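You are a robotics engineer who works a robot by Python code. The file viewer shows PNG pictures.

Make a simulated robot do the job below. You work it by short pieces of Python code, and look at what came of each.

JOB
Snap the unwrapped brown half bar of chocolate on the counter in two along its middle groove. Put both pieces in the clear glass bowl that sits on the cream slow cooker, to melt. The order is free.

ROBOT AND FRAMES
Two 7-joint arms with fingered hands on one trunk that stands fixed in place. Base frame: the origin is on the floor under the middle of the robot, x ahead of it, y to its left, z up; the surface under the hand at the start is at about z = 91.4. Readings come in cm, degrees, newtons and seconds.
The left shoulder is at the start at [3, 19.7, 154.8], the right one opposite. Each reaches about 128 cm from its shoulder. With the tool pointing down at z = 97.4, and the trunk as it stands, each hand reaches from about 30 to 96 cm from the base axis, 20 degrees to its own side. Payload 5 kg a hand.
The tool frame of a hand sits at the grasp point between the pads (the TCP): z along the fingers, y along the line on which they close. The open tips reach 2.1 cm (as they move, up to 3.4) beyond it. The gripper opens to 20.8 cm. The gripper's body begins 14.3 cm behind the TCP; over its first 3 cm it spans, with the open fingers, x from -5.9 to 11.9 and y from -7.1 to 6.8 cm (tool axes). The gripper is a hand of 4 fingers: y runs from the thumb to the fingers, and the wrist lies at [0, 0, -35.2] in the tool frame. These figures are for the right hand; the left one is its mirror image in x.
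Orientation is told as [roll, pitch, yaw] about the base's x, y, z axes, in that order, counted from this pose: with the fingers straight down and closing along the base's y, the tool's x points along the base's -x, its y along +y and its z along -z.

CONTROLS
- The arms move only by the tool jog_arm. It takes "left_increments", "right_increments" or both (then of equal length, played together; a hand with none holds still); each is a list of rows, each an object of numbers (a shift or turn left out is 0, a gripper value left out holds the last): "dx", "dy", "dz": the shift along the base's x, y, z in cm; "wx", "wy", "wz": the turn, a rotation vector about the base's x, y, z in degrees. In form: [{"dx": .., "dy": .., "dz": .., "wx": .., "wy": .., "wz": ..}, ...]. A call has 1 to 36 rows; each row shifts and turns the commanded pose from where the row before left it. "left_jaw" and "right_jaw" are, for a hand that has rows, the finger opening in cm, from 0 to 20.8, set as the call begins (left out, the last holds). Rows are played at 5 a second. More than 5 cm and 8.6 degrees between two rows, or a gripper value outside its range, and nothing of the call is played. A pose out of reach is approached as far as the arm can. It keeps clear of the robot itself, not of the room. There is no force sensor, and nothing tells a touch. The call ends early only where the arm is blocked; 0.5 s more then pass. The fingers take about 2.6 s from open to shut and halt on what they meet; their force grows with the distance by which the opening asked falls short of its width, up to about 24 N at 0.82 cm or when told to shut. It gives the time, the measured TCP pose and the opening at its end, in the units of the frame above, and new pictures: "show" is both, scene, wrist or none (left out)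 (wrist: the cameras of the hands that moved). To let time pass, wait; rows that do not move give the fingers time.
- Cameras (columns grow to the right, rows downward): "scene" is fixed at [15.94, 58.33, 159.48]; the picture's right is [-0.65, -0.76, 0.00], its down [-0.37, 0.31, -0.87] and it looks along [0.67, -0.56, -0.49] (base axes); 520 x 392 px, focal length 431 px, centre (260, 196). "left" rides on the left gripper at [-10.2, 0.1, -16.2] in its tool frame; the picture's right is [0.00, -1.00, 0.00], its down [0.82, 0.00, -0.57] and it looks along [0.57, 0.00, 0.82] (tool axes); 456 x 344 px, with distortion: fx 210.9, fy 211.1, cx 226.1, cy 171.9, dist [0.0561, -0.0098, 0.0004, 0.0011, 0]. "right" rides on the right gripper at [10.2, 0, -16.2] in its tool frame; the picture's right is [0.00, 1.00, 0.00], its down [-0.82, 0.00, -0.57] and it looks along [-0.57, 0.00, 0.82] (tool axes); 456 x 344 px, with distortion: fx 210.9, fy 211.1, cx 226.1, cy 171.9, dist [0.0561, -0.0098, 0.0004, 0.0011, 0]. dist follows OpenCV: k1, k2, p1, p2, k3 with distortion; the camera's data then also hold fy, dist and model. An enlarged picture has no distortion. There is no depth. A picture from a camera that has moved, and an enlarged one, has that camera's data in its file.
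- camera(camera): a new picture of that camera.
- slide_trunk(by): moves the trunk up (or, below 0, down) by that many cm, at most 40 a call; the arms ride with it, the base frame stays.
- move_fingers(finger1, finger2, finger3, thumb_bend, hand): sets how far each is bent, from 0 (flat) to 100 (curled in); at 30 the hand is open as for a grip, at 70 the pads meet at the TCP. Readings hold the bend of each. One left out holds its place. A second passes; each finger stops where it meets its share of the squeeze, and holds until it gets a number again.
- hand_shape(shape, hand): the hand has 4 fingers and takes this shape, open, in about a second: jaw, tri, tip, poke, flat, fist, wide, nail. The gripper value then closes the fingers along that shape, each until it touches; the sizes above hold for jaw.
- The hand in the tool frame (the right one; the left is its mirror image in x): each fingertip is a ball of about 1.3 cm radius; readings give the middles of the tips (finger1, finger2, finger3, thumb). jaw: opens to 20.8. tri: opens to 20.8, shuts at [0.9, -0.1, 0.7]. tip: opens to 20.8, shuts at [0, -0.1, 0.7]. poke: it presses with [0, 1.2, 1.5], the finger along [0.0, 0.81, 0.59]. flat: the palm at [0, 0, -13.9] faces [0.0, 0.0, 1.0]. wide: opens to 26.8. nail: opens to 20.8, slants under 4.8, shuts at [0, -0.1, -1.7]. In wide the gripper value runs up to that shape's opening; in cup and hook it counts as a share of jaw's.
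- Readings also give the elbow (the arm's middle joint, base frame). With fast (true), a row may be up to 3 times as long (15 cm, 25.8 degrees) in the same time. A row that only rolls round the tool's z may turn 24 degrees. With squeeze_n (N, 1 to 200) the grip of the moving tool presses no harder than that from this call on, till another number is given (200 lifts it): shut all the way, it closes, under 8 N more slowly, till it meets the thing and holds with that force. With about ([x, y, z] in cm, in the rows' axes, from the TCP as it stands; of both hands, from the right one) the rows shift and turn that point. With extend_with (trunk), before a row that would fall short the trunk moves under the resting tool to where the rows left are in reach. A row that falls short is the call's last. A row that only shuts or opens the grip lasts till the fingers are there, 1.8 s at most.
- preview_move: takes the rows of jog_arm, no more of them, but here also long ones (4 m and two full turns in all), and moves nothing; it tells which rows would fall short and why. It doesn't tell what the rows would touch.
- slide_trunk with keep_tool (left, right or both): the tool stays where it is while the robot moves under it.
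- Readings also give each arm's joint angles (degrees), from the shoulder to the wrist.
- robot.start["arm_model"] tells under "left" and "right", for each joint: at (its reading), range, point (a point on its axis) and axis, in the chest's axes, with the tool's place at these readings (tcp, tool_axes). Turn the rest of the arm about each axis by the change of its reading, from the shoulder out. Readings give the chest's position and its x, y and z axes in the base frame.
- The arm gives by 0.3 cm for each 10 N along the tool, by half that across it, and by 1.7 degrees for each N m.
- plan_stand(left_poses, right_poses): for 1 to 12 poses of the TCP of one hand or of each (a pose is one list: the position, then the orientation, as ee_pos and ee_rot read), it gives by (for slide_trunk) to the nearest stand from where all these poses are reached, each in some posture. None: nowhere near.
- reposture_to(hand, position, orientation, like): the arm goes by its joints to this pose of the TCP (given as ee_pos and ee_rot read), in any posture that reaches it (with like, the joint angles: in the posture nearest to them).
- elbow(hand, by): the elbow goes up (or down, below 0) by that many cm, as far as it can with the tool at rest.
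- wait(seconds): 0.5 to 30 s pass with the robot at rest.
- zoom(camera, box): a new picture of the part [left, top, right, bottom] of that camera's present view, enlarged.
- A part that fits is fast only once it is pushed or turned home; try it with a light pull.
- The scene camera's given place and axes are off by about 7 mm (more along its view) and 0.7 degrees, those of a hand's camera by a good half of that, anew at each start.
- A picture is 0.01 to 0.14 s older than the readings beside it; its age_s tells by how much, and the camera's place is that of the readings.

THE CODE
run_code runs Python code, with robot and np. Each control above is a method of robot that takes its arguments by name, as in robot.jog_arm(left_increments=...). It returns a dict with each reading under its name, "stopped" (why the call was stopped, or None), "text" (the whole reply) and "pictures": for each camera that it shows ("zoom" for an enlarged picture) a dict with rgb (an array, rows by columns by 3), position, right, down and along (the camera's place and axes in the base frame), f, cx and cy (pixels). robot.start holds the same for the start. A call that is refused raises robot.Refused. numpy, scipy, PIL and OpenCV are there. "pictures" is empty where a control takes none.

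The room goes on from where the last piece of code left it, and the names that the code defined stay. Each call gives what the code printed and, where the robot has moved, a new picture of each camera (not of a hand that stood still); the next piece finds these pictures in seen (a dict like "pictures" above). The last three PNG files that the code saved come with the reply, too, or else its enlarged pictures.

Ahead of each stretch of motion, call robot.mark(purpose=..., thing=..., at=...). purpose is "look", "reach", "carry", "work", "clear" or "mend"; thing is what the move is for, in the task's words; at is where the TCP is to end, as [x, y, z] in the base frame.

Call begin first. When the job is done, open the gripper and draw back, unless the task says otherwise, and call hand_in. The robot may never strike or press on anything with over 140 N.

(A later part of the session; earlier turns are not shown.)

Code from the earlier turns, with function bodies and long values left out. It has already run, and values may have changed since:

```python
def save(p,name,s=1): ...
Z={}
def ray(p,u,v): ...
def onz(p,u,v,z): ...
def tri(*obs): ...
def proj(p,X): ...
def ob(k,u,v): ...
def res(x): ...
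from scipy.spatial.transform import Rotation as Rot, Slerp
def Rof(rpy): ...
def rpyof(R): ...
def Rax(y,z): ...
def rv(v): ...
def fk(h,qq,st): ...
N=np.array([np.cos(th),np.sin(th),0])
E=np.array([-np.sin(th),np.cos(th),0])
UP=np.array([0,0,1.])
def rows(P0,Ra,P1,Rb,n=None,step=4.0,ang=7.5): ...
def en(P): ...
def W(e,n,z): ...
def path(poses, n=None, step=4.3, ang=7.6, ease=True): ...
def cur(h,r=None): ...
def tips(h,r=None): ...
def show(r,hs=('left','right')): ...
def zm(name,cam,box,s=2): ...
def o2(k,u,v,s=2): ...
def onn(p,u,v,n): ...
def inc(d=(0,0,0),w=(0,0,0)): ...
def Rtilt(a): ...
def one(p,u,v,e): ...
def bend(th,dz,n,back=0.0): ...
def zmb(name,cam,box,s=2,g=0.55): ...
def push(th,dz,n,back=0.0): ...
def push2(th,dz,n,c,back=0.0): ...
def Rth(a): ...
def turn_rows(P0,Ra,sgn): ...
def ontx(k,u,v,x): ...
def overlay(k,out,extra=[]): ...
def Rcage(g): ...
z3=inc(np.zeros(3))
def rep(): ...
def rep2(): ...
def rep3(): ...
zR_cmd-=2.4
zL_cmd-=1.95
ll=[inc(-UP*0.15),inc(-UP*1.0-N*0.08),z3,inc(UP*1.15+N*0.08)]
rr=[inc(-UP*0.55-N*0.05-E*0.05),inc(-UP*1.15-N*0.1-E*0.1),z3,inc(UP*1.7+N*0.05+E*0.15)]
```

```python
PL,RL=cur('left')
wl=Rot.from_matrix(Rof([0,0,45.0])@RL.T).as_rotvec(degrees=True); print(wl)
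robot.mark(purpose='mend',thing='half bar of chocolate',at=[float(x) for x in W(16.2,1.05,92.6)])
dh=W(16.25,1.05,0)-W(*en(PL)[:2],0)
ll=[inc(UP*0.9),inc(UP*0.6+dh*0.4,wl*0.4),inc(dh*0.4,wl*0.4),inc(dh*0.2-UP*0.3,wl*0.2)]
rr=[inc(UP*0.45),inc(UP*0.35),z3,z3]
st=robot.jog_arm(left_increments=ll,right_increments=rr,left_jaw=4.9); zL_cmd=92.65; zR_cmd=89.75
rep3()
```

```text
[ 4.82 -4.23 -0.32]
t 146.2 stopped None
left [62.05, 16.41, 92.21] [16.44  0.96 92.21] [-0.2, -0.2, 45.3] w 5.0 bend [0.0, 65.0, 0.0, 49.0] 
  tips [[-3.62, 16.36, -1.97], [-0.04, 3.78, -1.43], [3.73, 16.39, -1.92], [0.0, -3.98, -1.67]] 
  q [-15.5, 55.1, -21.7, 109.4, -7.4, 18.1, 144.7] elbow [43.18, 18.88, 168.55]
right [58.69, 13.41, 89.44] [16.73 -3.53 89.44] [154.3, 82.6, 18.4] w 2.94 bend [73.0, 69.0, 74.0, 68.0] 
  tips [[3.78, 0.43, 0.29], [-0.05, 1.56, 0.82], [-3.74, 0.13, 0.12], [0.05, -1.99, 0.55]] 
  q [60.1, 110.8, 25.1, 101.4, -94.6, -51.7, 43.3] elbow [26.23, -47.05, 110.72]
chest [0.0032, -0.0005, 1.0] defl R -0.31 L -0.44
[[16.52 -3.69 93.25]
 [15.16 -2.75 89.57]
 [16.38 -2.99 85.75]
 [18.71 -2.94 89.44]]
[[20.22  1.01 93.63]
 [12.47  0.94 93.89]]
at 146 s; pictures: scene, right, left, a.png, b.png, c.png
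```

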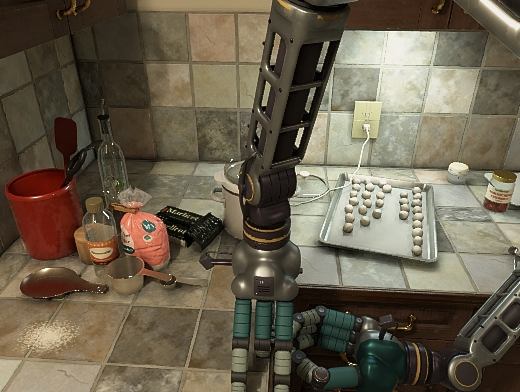

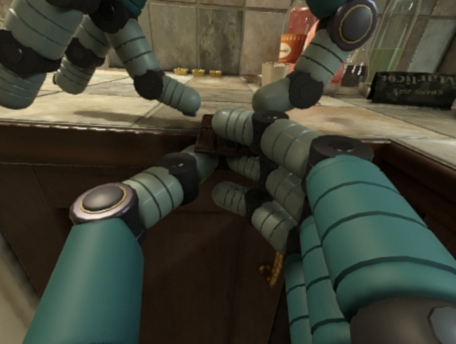

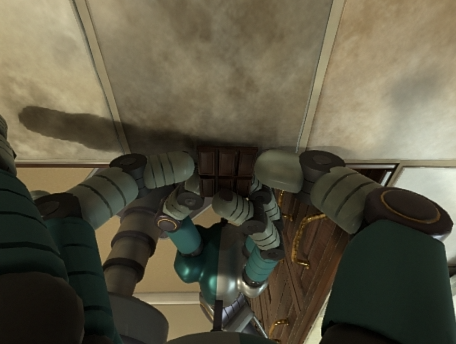

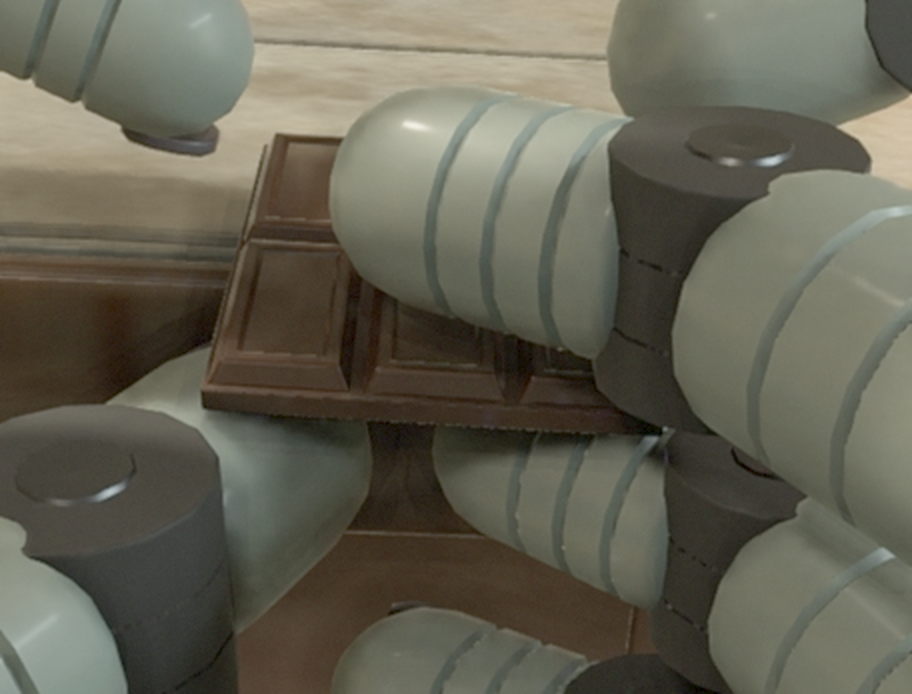

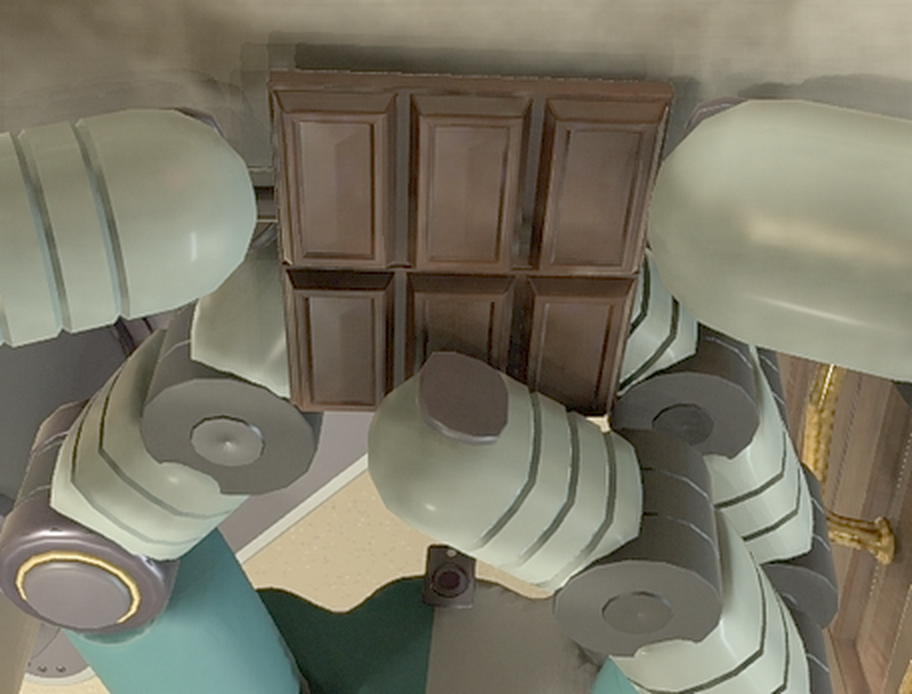

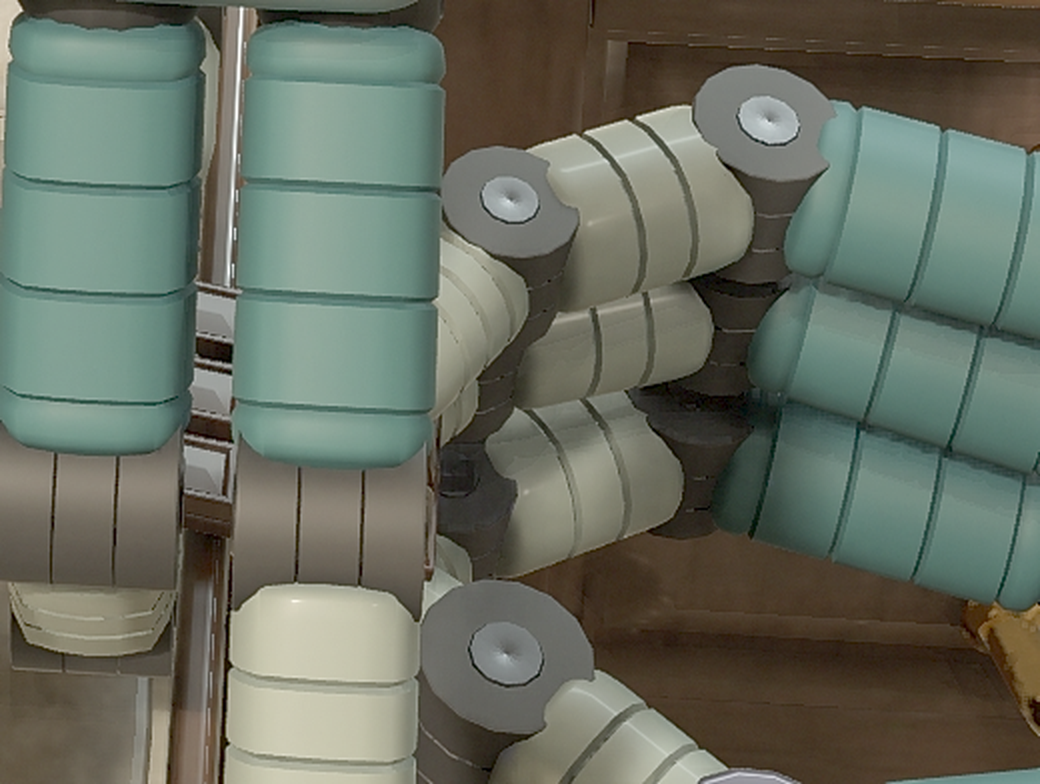

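```python
zmb('a','right',[183,105,243,160]); zmb('b','left',[185,135,275,205]); zmb('c','scene',[255,320,305,358])
```

```text
at 146 s; pictures: a.png, b.png, c.png
```

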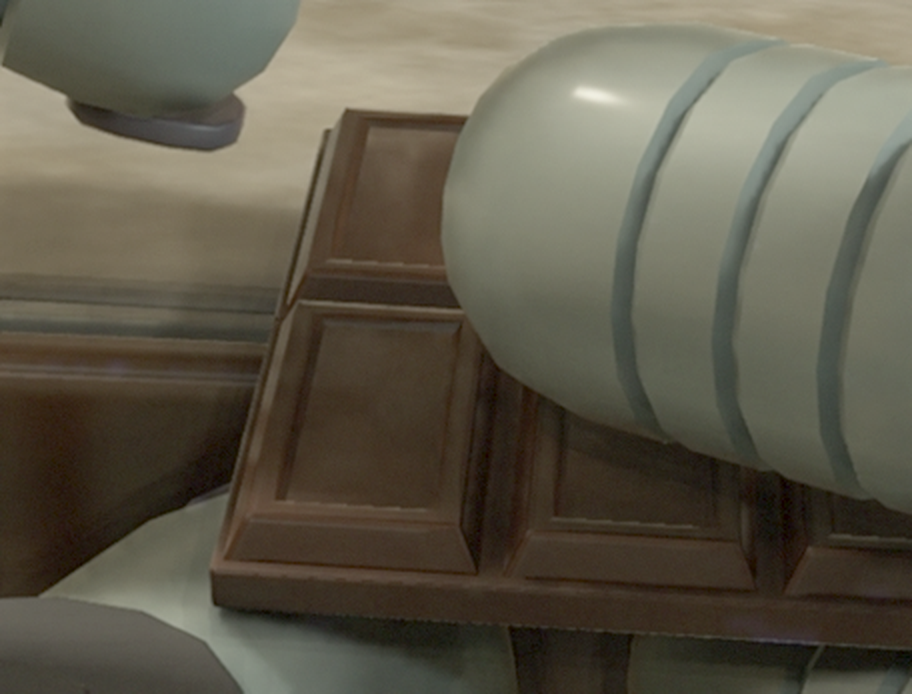

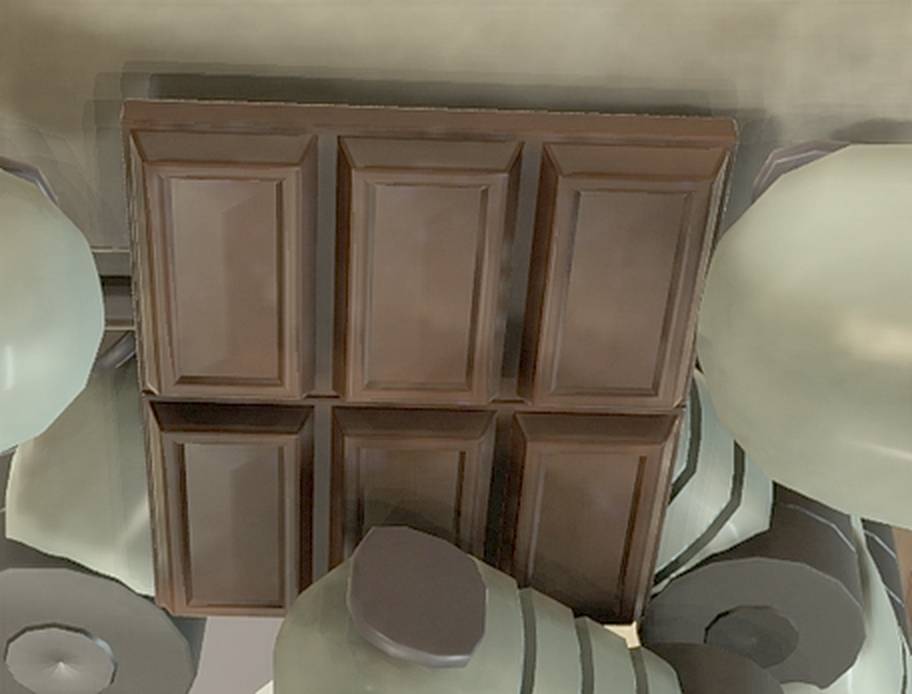

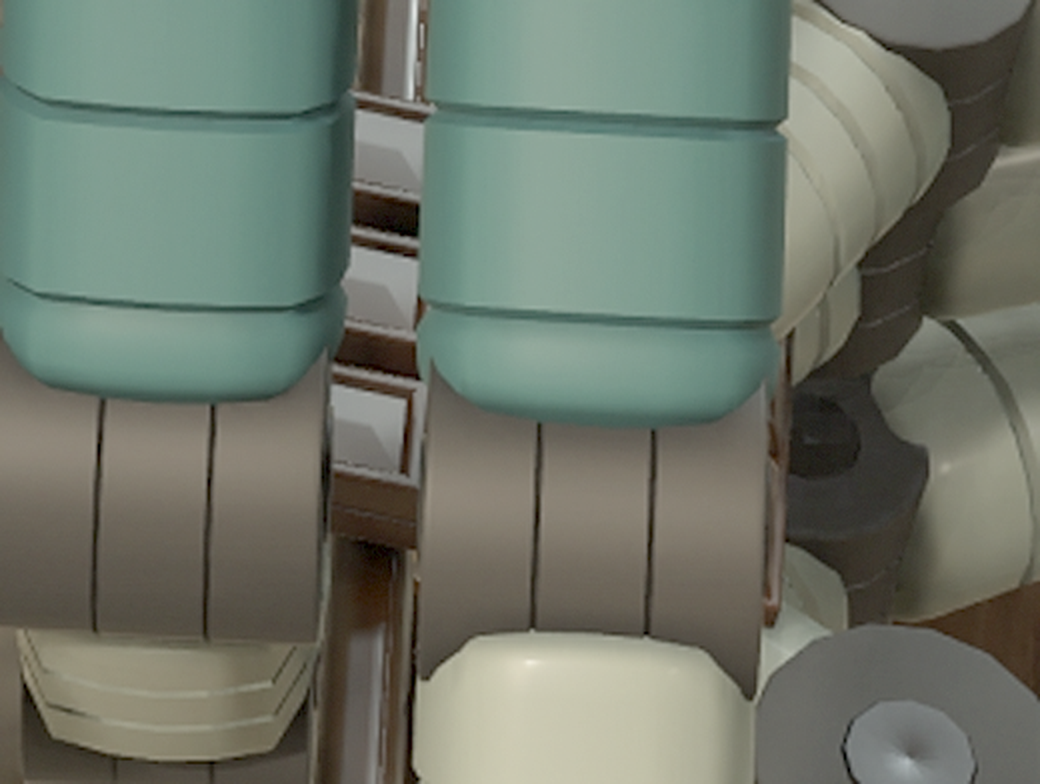

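```python
from scipy.optimize import least_squares
def barfit(k,obs,x0=(16.4,-1.3,91.6,10,0,0)):
    def pose(x): return W(x[0],x[1],x[2]), rv(UP*x[4])@rv(-E*x[3])@rv(N*x[5])
    def res(x):
        C,Rb=pose(x); return np.concatenate([2*proj(Z[k],C+Rb@(E*a+N*b+UP*c))-np.array(uv) for (a,b,c),uv in obs])
    s=least_squares(res,x0); return np.round(s.x,2),np.round(np.abs(s.fun).max(),1)
# origin: groove centre, top of the base
print('left cam',barfit('b',[((2.7,3.4,0),(122,119)),((-2.7,3.4,0),(738,137)),((2.7,0,0),(141,395)),((-2.7,0,0),(687,408)),((2.7,-3.4,0),(157,613)),((-2.7,-3.4,0),(641,622))]))
print('right cam',barfit('a',[((2.7,3.4,0),(325,130)),((2.7,0,0),(277,316)),((2.7,-3.4,0),(211,570)),((2.7,-3.4,-0.31),(213,604)),((1.05,-3.2,0),(478,573)),((0.75,-3.2,0),(507,577)),((-0.75,-3.2,0),(752,590))]))
print('tile',np.round(en(onn(*o2('a',100,305),-0.22)),2),' trim',np.round(en(onn(*o2('a',100,377),-1.1)),2))
print('left cam tile edge',np.round(en(onz(*o2('b',115,250),91.35)),2),'trim edge',np.round(en(onz(*o2('b',115,330),91.0)),2))
```

```text
left cam (array([16.6 , -0.96, 91.77,  9.63, -2.78,  1.06]), np.float64(2.9))
right cam (array([16.6 , -1.77, 91.49, 10.17, -2.22,  1.77]), np.float64(10.8))
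tile [20.81 -0.22 91.16]  trim [20.7  -1.1  90.87]
left cam tile edge [19.49  0.54 91.35] trim edge [19.63 -0.62 91.  ]
at 146 s; pictures: none, as the robot has not moved
```

```python
robot.mark(purpose='reach',thing='half bar of chocolate',at=[float(x) for x in W(16.15,0.96,91.3)])
ll=[inc(-E*0.3,-UP*1.8),z3,inc(-UP*0.5),inc(-UP*0.45)]
rr=[inc(UP*0.3),inc(UP*0.25),z3,z3]
st=robot.jog_arm(left_increments=ll,right_increments=rr); zL_cmd=91.26; zR_cmd=89.99
rep3()
```

```text
t 148.4 stopped None
left [62.27, 16.25, 91.51] [16.17  1.   91.51] [-0.1, -0.2, 43.5] w 5.0 bend [0.0, 65.0, 0.0, 49.0] 
  tips [[-3.62, 16.36, -1.97], [-0.04, 3.78, -1.43], [3.73, 16.39, -1.92], [0.0, -3.98, -1.67]] 
  q [-15.1, 56.3, -21.4, 108.4, -7.8, 18.0, 143.5] elbow [44.06, 18.92, 167.78]
right [58.89, 13.37, 89.98] [16.56 -3.42 89.98] [154.0, 82.5, 17.9] w 3.01 bend [73.0, 69.0, 74.0, 66.0] 
  tips [[3.78, 0.43, 0.29], [0.01, 1.56, 0.8], [-3.74, 0.13, 0.12], [-0.03, -2.04, 0.39]] 
  q [60.1, 110.5, 25.5, 102.1, -94.0, -51.5, 42.6] elbow [26.68, -47.17, 111.2]
chest [0.0037, -0.0004, 1.0] defl R -0.01 L 0.25
[[16.36 -3.58 93.79]
 [14.99 -2.68 90.17]
 [16.2  -2.87 86.29]
 [18.59 -2.97 89.88]]
[[19.95  1.17 92.93]
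 [12.2   0.86 93.19]]
at 148 s; pictures: scene, right, left, a.png, b.png, c.png
```

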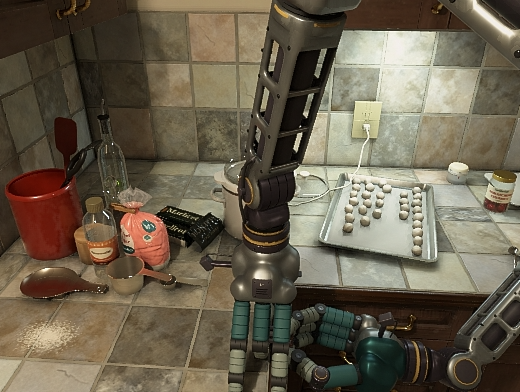

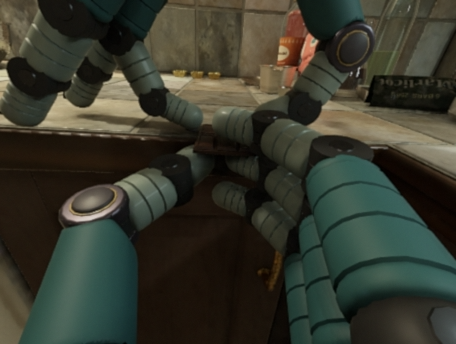

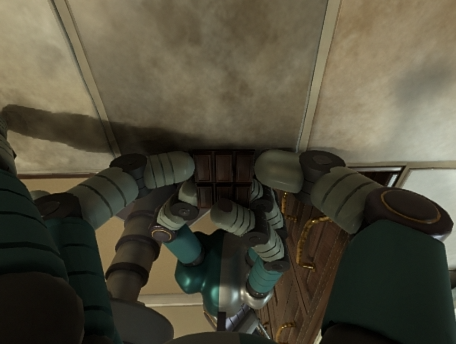

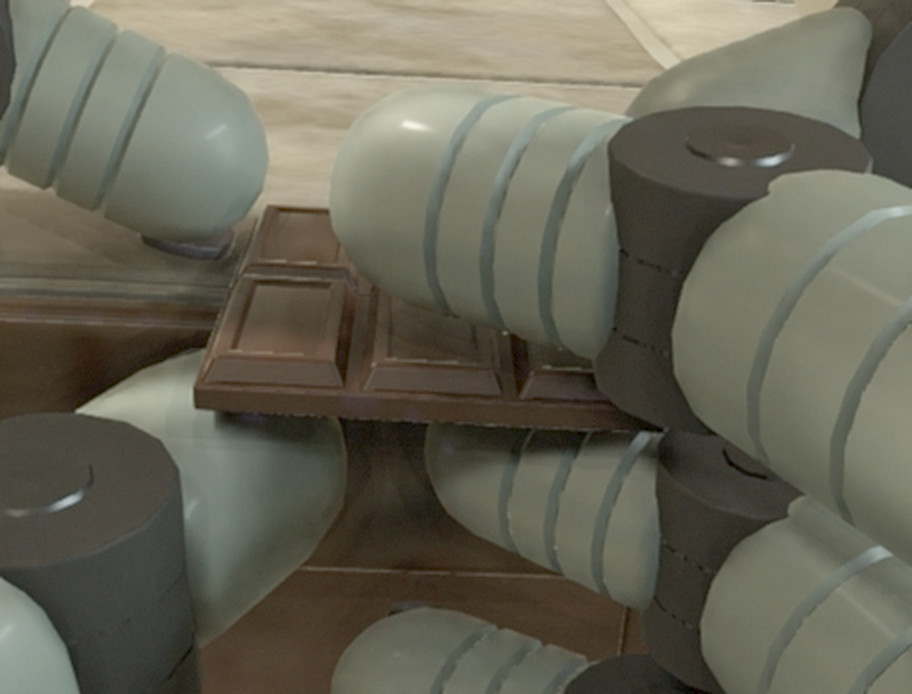

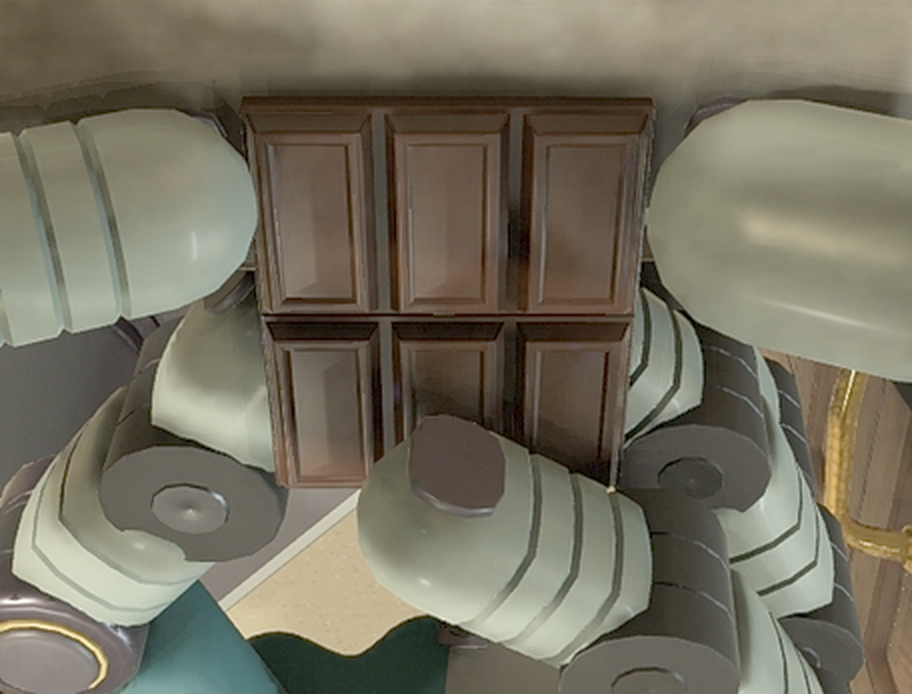

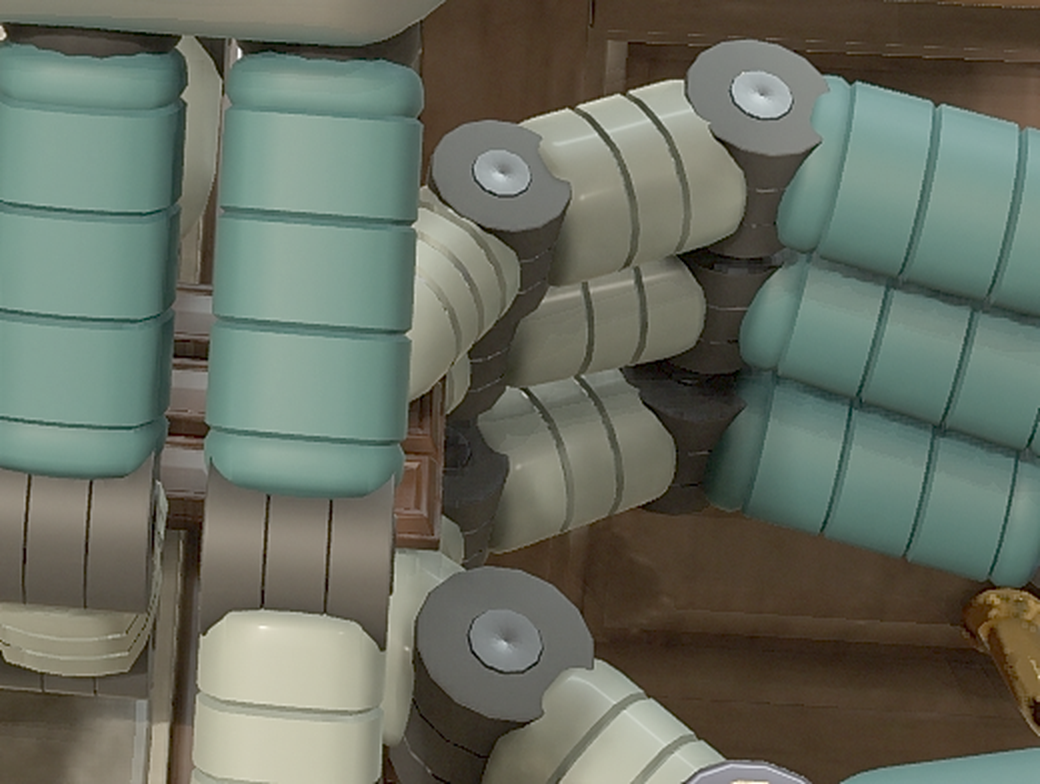

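```python
st=robot.jog_arm(left_increments=[inc(-UP*0.15),z3,z3,z3],left_jaw=3.2,squeeze_n=10); zL_cmd-=0.15
rep3()
```

```text
t 149.8 stopped None
left [62.16, 16.37, 91.39] [16.33  1.01 91.39] [0.5, -0.3, 43.6] w 4.23 bend [9.0, 67.0, 12.0, 51.0] 
  tips [[-3.72, 15.1, -0.89], [-0.01, 3.41, -1.54], [3.7, 14.52, -0.51], [0.0, -3.81, -1.82]] 
  q [-15.6, 56.6, -21.9, 108.2, -7.8, 18.5, 143.9] elbow [44.0, 18.53, 167.8]
right [58.85, 13.38, 89.99] [16.6  -3.44 89.99] [154.1, 82.7, 18.0] w 3.22 bend [73.0, 69.0, 74.0, 65.0] 
  tips [[3.78, 0.43, 0.29], [0.01, 1.56, 0.8], [-3.74, 0.13, 0.12], [0.0, -2.45, 0.39]] 
  q [60.1, 110.6, 25.5, 102.1, -94.0, -51.5, 42.5] elbow [26.29, -47.37, 110.55]
chest [0.0034, -0.0004, 1.0] defl R 0.0 L 0.28
[[16.38 -3.59 93.8 ]
 [15.02 -2.7  90.18]
 [16.25 -2.9  86.3 ]
 [19.03 -2.98 89.9 ]]
[[19.73  1.13 92.96]
 [12.51  0.88 93.18]]
at 150 s; pictures: scene, left, a.png, b.png, c.png
```

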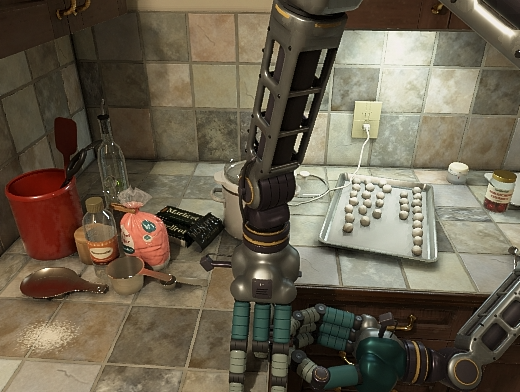

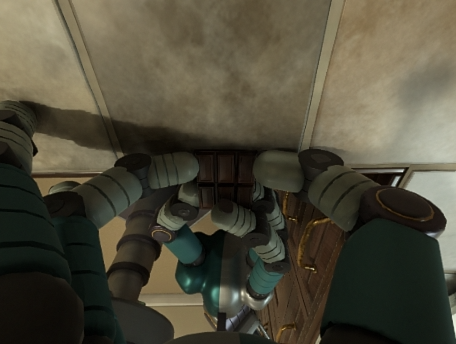

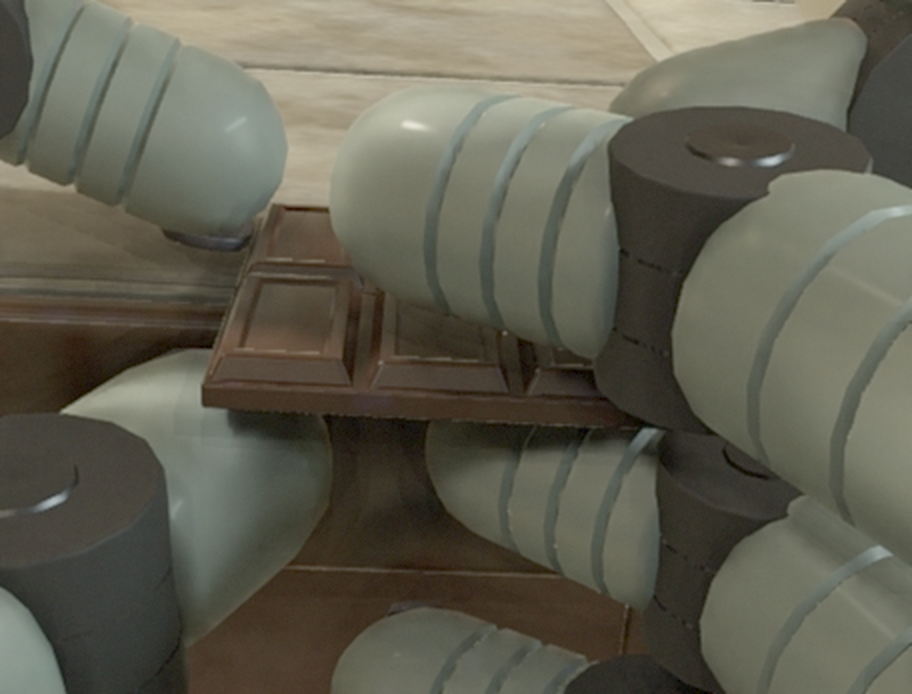

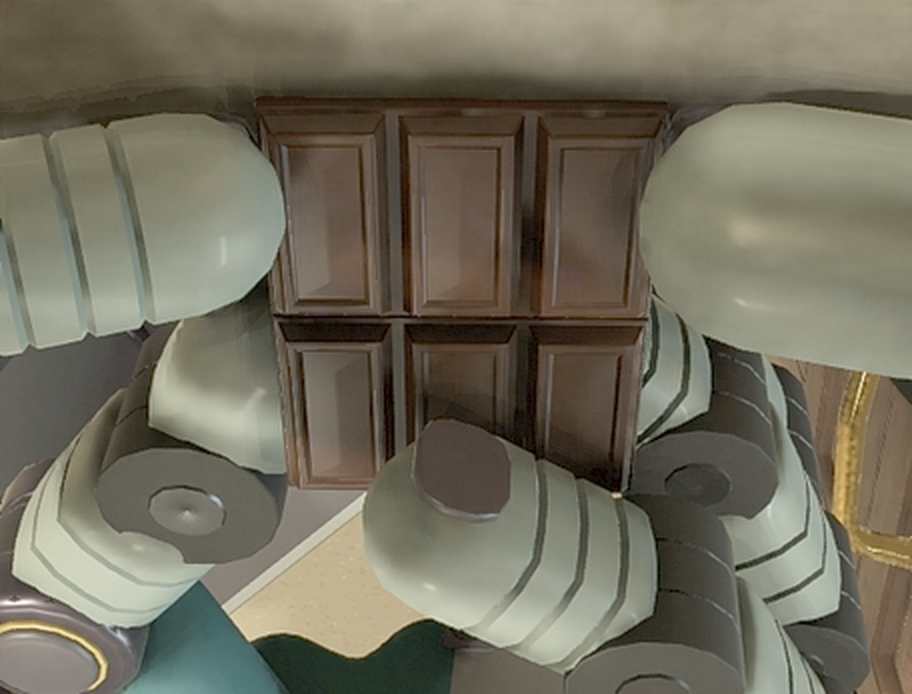

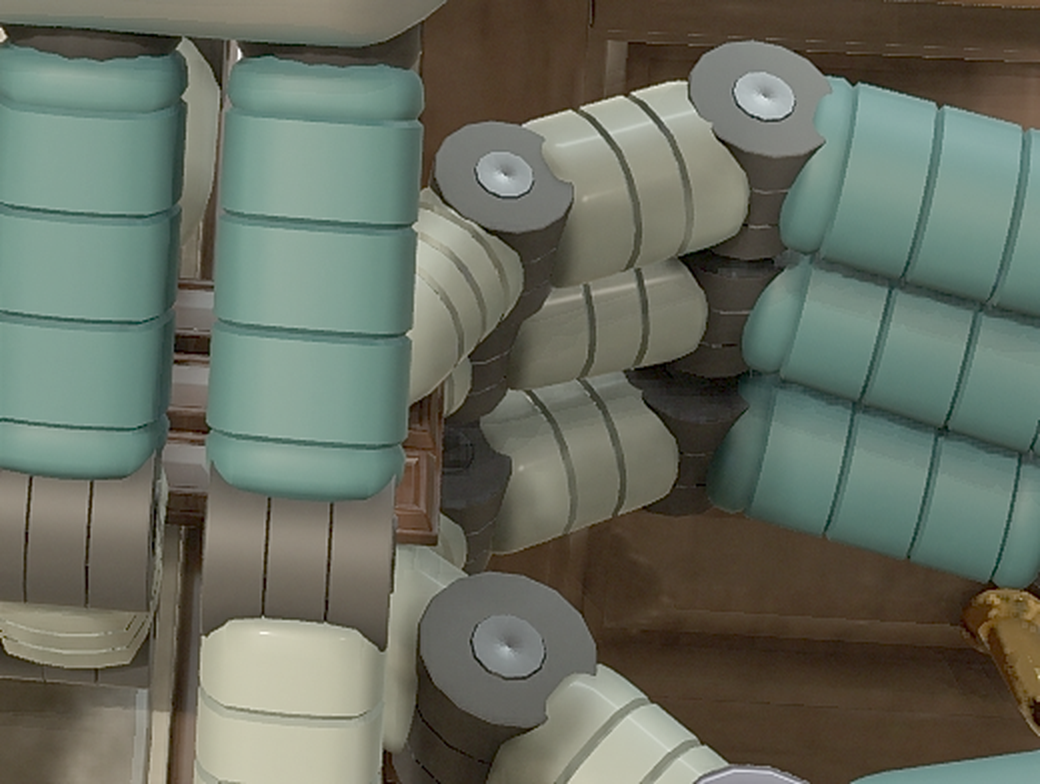

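```python
mv=[(0.8,-0.2),(0.8,-0.2),(1.5,0),(2.2,0),(2.5,0),(2.3,0.6),(1.6,1.7),(0.8,2.1),(0,1.7),(0,0.7)]
ll=[inc(UP*a+N*b) for a,b in mv]; rr=[inc(UP*a+N*b) for a,b in mv]
PL,_=cur('left')
robot.mark(purpose='carry',thing='half bar of chocolate',at=[float(x) for x in PL+UP*12.5+N*6.4])
print(robot.preview_move(left_increments=ll,right_increments=rr)['text'][:300])
st=robot.jog_arm(left_increments=ll,right_increments=rr); zL_cmd+=12.5; zR_cmd+=12.5
def rep4():
    show(st); print('chest',st['chest axes'][2],'defl R',round(st['right_ee_pos'][2]-zR_cmd,2),'L',round(st['left_ee_pos'][2]-zL_cmd,2)); print(np.round([en(t) for t in tips('right')],2)); print(np.round([en(t) for t in tips('left')[[1,3]]],2))
    zmb('a','right',[165,95,295,193]); zmb('b','left',[155,135,295,240])
    u,v=proj(seen['scene'],cur('right')[0]+UP*2); zmb('c','scene',[int(u-45),int(v-34),int(u+45),int(v+34)])
rep4()
```

```text
every row is in reach
left fingertips at the last pose, as now bent (base frame): [[59.1, 34.3, 104.7], [64.4, 23.2, 105.3], [54.1, 28.8, 104.3], [69.4, 18.0, 105.6]]
right fingertips at the last pose, as now bent (base frame): [[63.2, 17.8, 106.2], [64.8, 17.5, 102.7], [63.8, 18.2, 98.8], [61.8, 20
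t 152.9 stopped None
left [66.78, 20.8, 103.74] [ 16.14   7.41 103.74] [-0.1, -0.2, 43.5] w 4.23 bend [25.0, 67.0, 25.0, 51.0] 
  tips [[-3.7, 12.38, 0.58], [-0.01, 3.41, -1.54], [3.72, 12.43, 0.62], [0.0, -3.81, -1.82]] 
  q [-14.7, 44.9, -21.8, 104.6, -9.3, 32.1, 140.1] elbow [38.87, 23.27, 174.46]
right [63.3, 18.03, 102.24] [ 16.68   3.   102.24] [153.9, 82.7, 17.8] w 2.93 bend [73.0, 69.0, 74.0, 68.0] 
  tips [[3.78, 0.43, 0.29], [-0.08, 1.53, 0.93], [-3.74, 0.13, 0.12], [0.02, -2.12, 0.6]] 
  q [54.3, 106.0, 35.2, 113.6, -75.5, -47.2, 28.3] elbow [31.1, -46.96, 114.94]
chest [0.0038, 0.0, 1.0] defl R -0.25 L 0.13
[[ 16.47   2.84 106.05]
 [ 15.13   3.88 102.35]
 [ 16.33   3.53  98.55]
 [ 18.79   3.65 102.21]]
[[ 19.55   7.53 105.27]
 [ 12.34   7.27 105.57]]
at 153 s; pictures: scene, right, left, a.png, b.png, c.png
```

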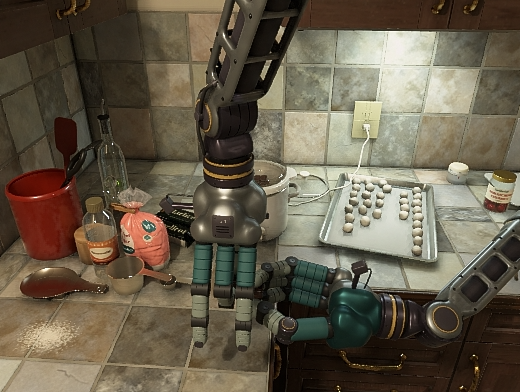

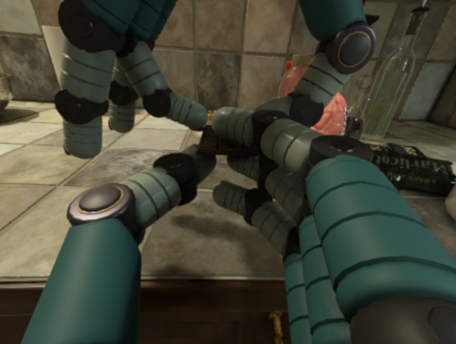

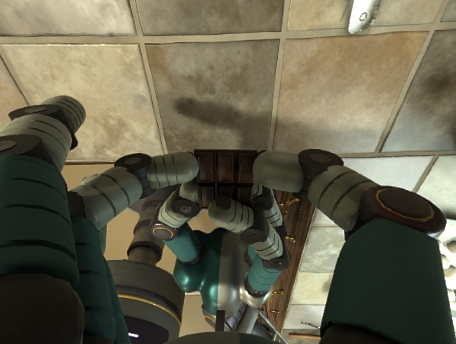

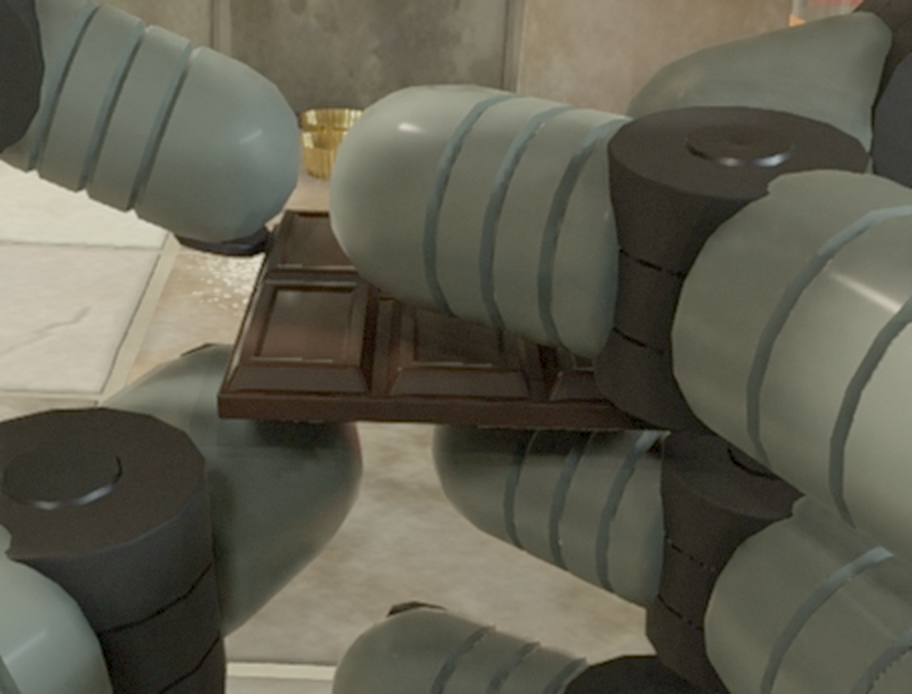

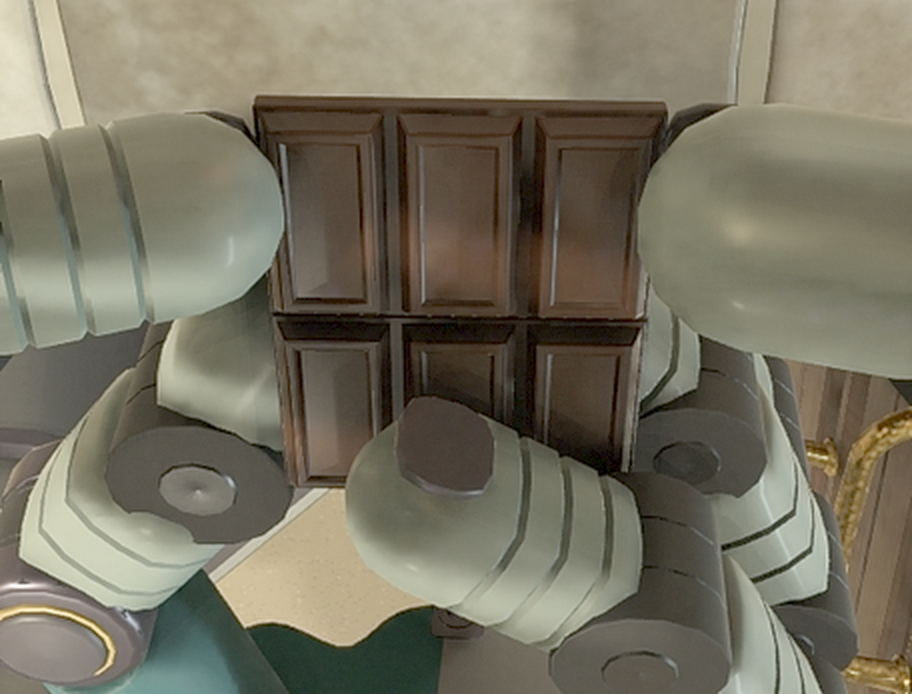

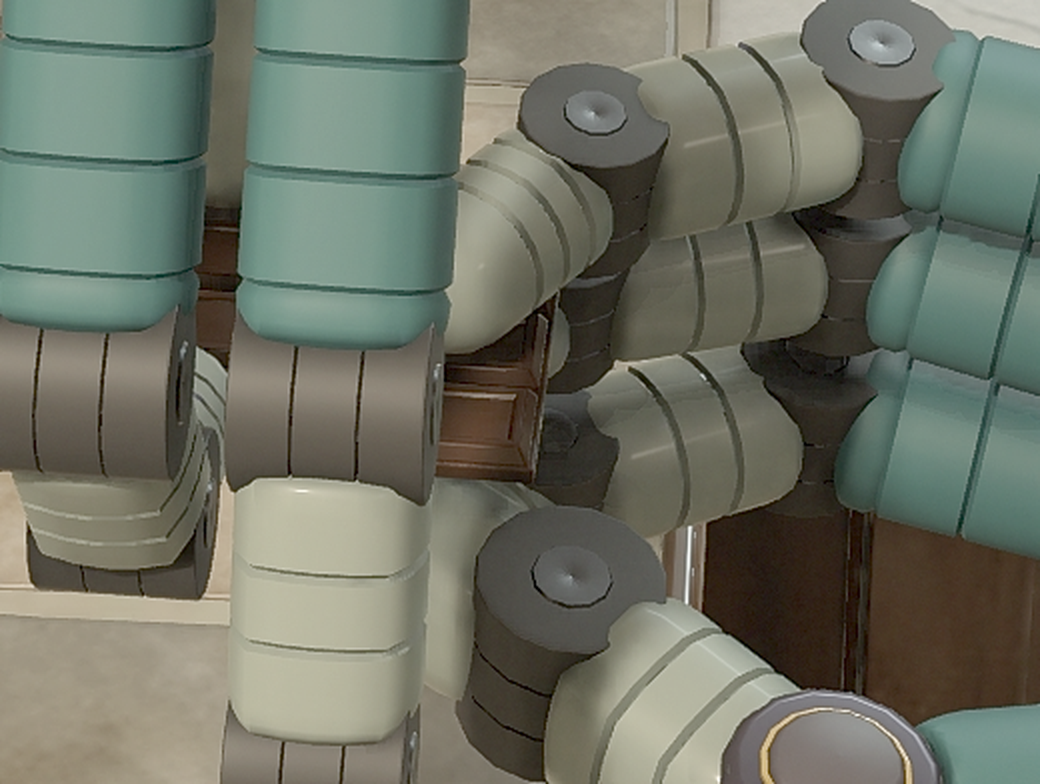

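```python
st=robot.move_fingers(finger1=78,hand='right')
print(st['right_fingertips'])
P,R=cur('right');T=tips('right');C=(T[1]+T[3])/2
Rk=rv(-E*7.5);C1=C+N*0.95-E*0.85-UP*0.08
P1=C1+Rk@(P-C)
print(np.round([en(C1+Rk@(t-C)) for t in T],2))
robot.mark(purpose='reach',thing='half bar of chocolate',at=[float(x) for x in P1])
rr=rows(P,R,P1,Rk@R,n=4)
st=robot.jog_arm(left_increments=[z3]*4,right_increments=rr,squeeze_n=200); zR_cmd=P1[2]; zL_cmd=103.74
rep4()
```

```text
[[3.63, -0.93, -0.77], [-0.08, 1.53, 0.93], [-3.74, 0.13, 0.12], [0.02, -2.12, 0.6]]
[[ 17.17   2.34 105.51]
 [ 14.45   4.79 102.46]
 [ 15.65   4.95  98.64]
 [ 18.1    4.59 102.29]]
t 156.0 stopped None
left [66.87, 20.61, 103.8] [ 15.95   7.34 103.8 ] [0.1, -0.4, 43.7] w 4.4 bend [25.0, 67.0, 25.0, 51.0] 
  tips [[-3.73, 12.48, 0.65], [-0.01, 3.41, -1.54], [3.72, 12.43, 0.62], [0.0, -3.81, -1.82]] 
  q [-14.9, 45.1, -22.0, 104.5, -9.2, 32.1, 140.5] elbow [38.97, 23.13, 174.41]
right [64.26, 18.11, 102.36] [ 16.05   3.73 102.36] [168.2, 75.3, 32.0] w 2.6 bend [78.0, 69.0, 74.0, 68.0] 
  tips [[3.74, -1.02, -0.9], [0.0, 1.5, 0.91], [-3.74, 0.13, 0.12], [-0.01, -1.96, 0.58]] 
  q [50.3, 107.6, 32.6, 105.7, -86.7, -55.4, 40.1] elbow [33.41, -44.49, 114.61]
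chest [0.0038, 0.0001, 1.0] defl R 0.13 L 0.06
[[ 17.31   1.97 105.7 ]
 [ 14.54   4.55 102.66]
 [ 15.7    4.76  98.78]
 [ 18.     4.36 102.39]]
[[ 19.35   7.44 105.35]
 [ 12.13   7.21 105.61]]
at 156 s; pictures: scene, right, a.png, b.png, c.png
```

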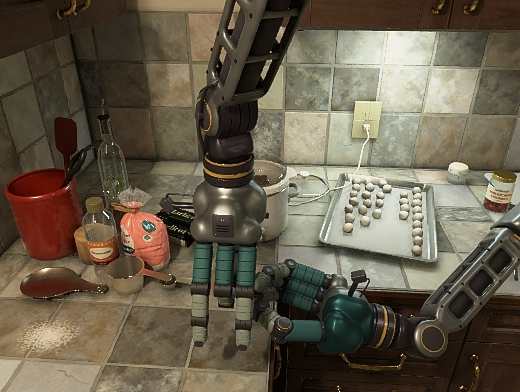

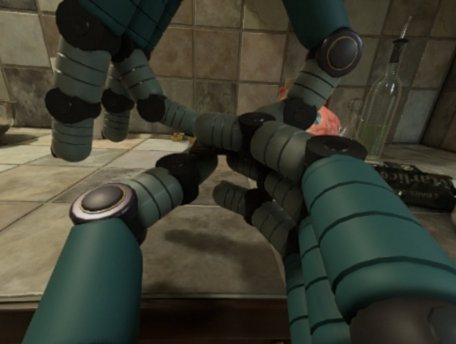

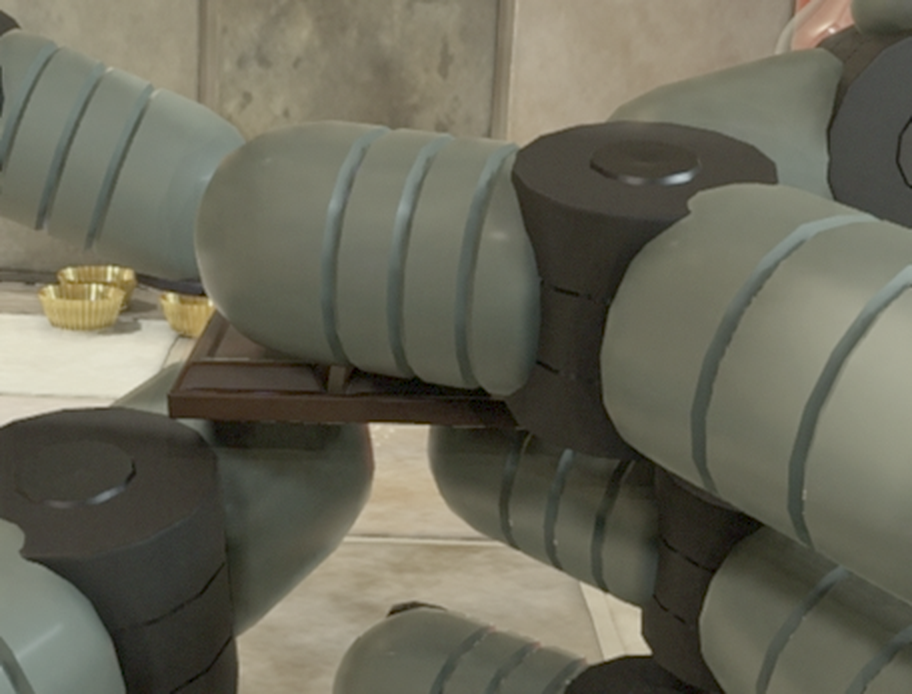

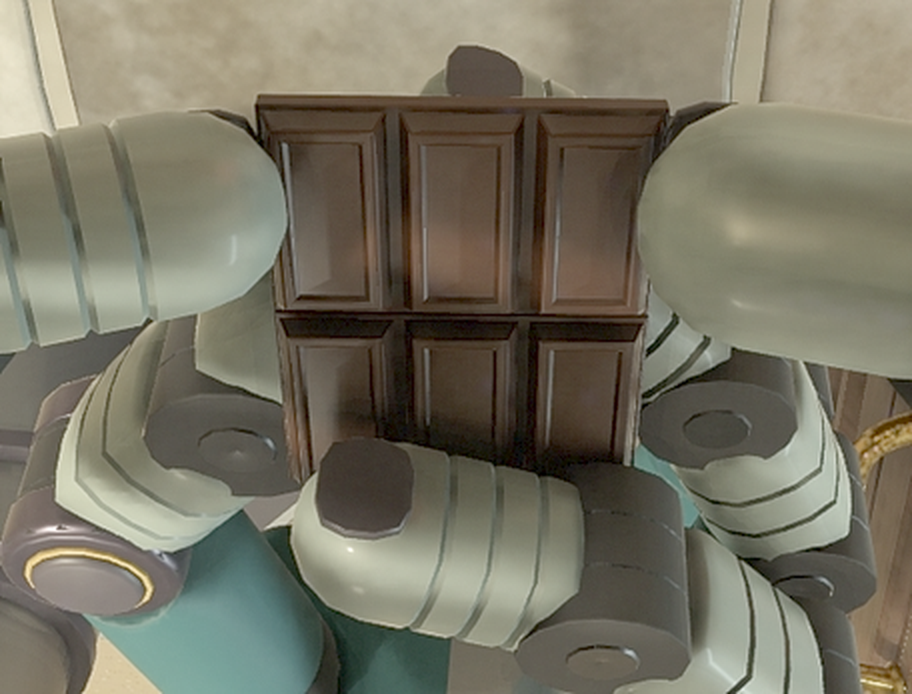

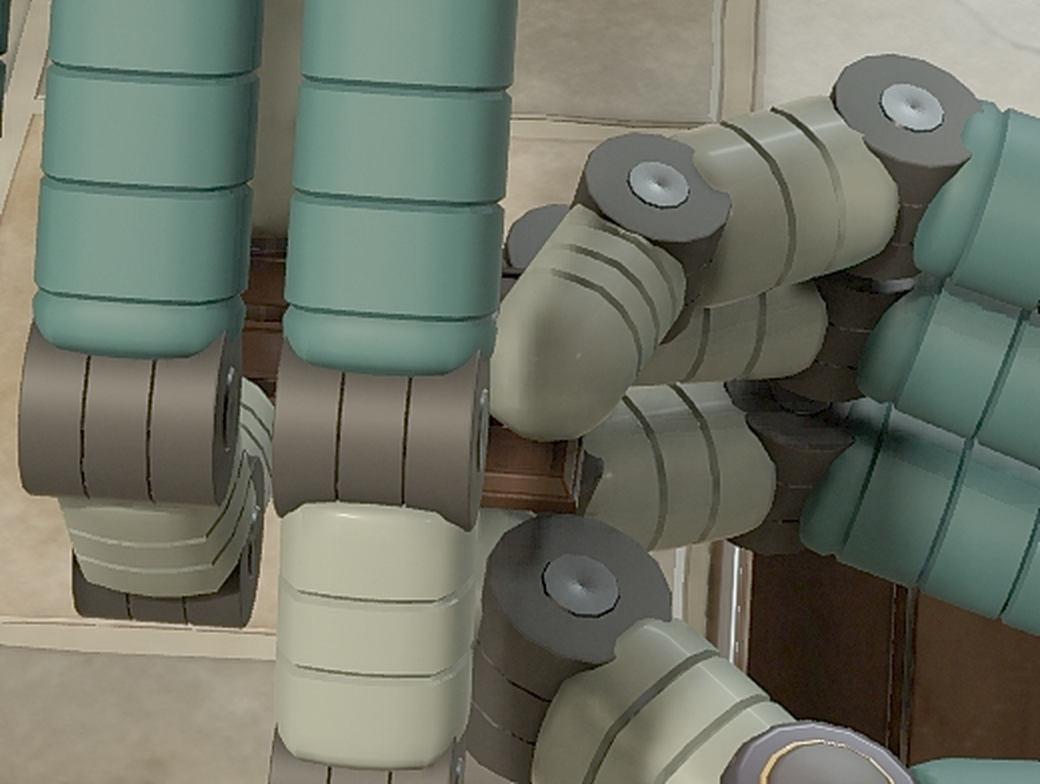

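```python
robot.mark(purpose='work',thing='half bar of chocolate',at=[float(x) for x in cur('left')[0]-UP*1.5])
P,R=cur('right');T=tips('right');C=(T[1]+T[3])/2
Rk=rv(-E*5);P1=C+UP*0.4+N*0.2+Rk@(P-C)
rr=[inc(N*0.35)]+rows(P,R,P1,Rk@R,n=5)
ll=[z3]+[inc(-UP*0.3)]*5
st=robot.jog_arm(left_increments=ll,right_increments=rr); zR_cmd=P1[2]; zL_cmd-=1.5
rep4()
```

```text
t 157.7 stopped None
left [67.01, 20.73, 103.01] [ 15.93   7.52 103.01] [0.0, -0.4, 43.3] w 4.56 bend [26.0, 67.0, 26.0, 51.0] 
  tips [[-3.73, 12.38, 0.63], [0.0, 3.4, -1.64], [3.68, 12.43, 0.56], [-0.01, -3.85, -1.82]] 
  q [-14.5, 45.7, -21.9, 104.2, -9.2, 31.6, 140.0] elbow [39.45, 22.74, 173.59]
right [64.65, 18.34, 101.71] [ 15.94   4.16 101.71] [171.2, 72.3, 35.0] w 2.67 bend [79.0, 70.0, 74.0, 69.0] 
  tips [[3.76, -1.02, -0.98], [0.07, 1.44, 0.73], [-3.74, 0.13, 0.12], [0.02, -2.03, 0.68]] 
  q [48.1, 108.7, 31.3, 101.5, -90.0, -59.8, 44.3] elbow [34.15, -42.85, 114.07]
chest [0.0041, 0.0001, 1.0] defl R -0.99 L 0.77
[[ 17.19   2.14 104.95]
 [ 14.49   4.78 102.06]
 [ 15.6    5.39  98.19]
 [ 17.95   4.88 101.84]]
[[ 19.33   7.64 104.65]
 [ 12.08   7.37 104.83]]
at 158 s; pictures: scene, right, left, a.png, b.png, c.png
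```

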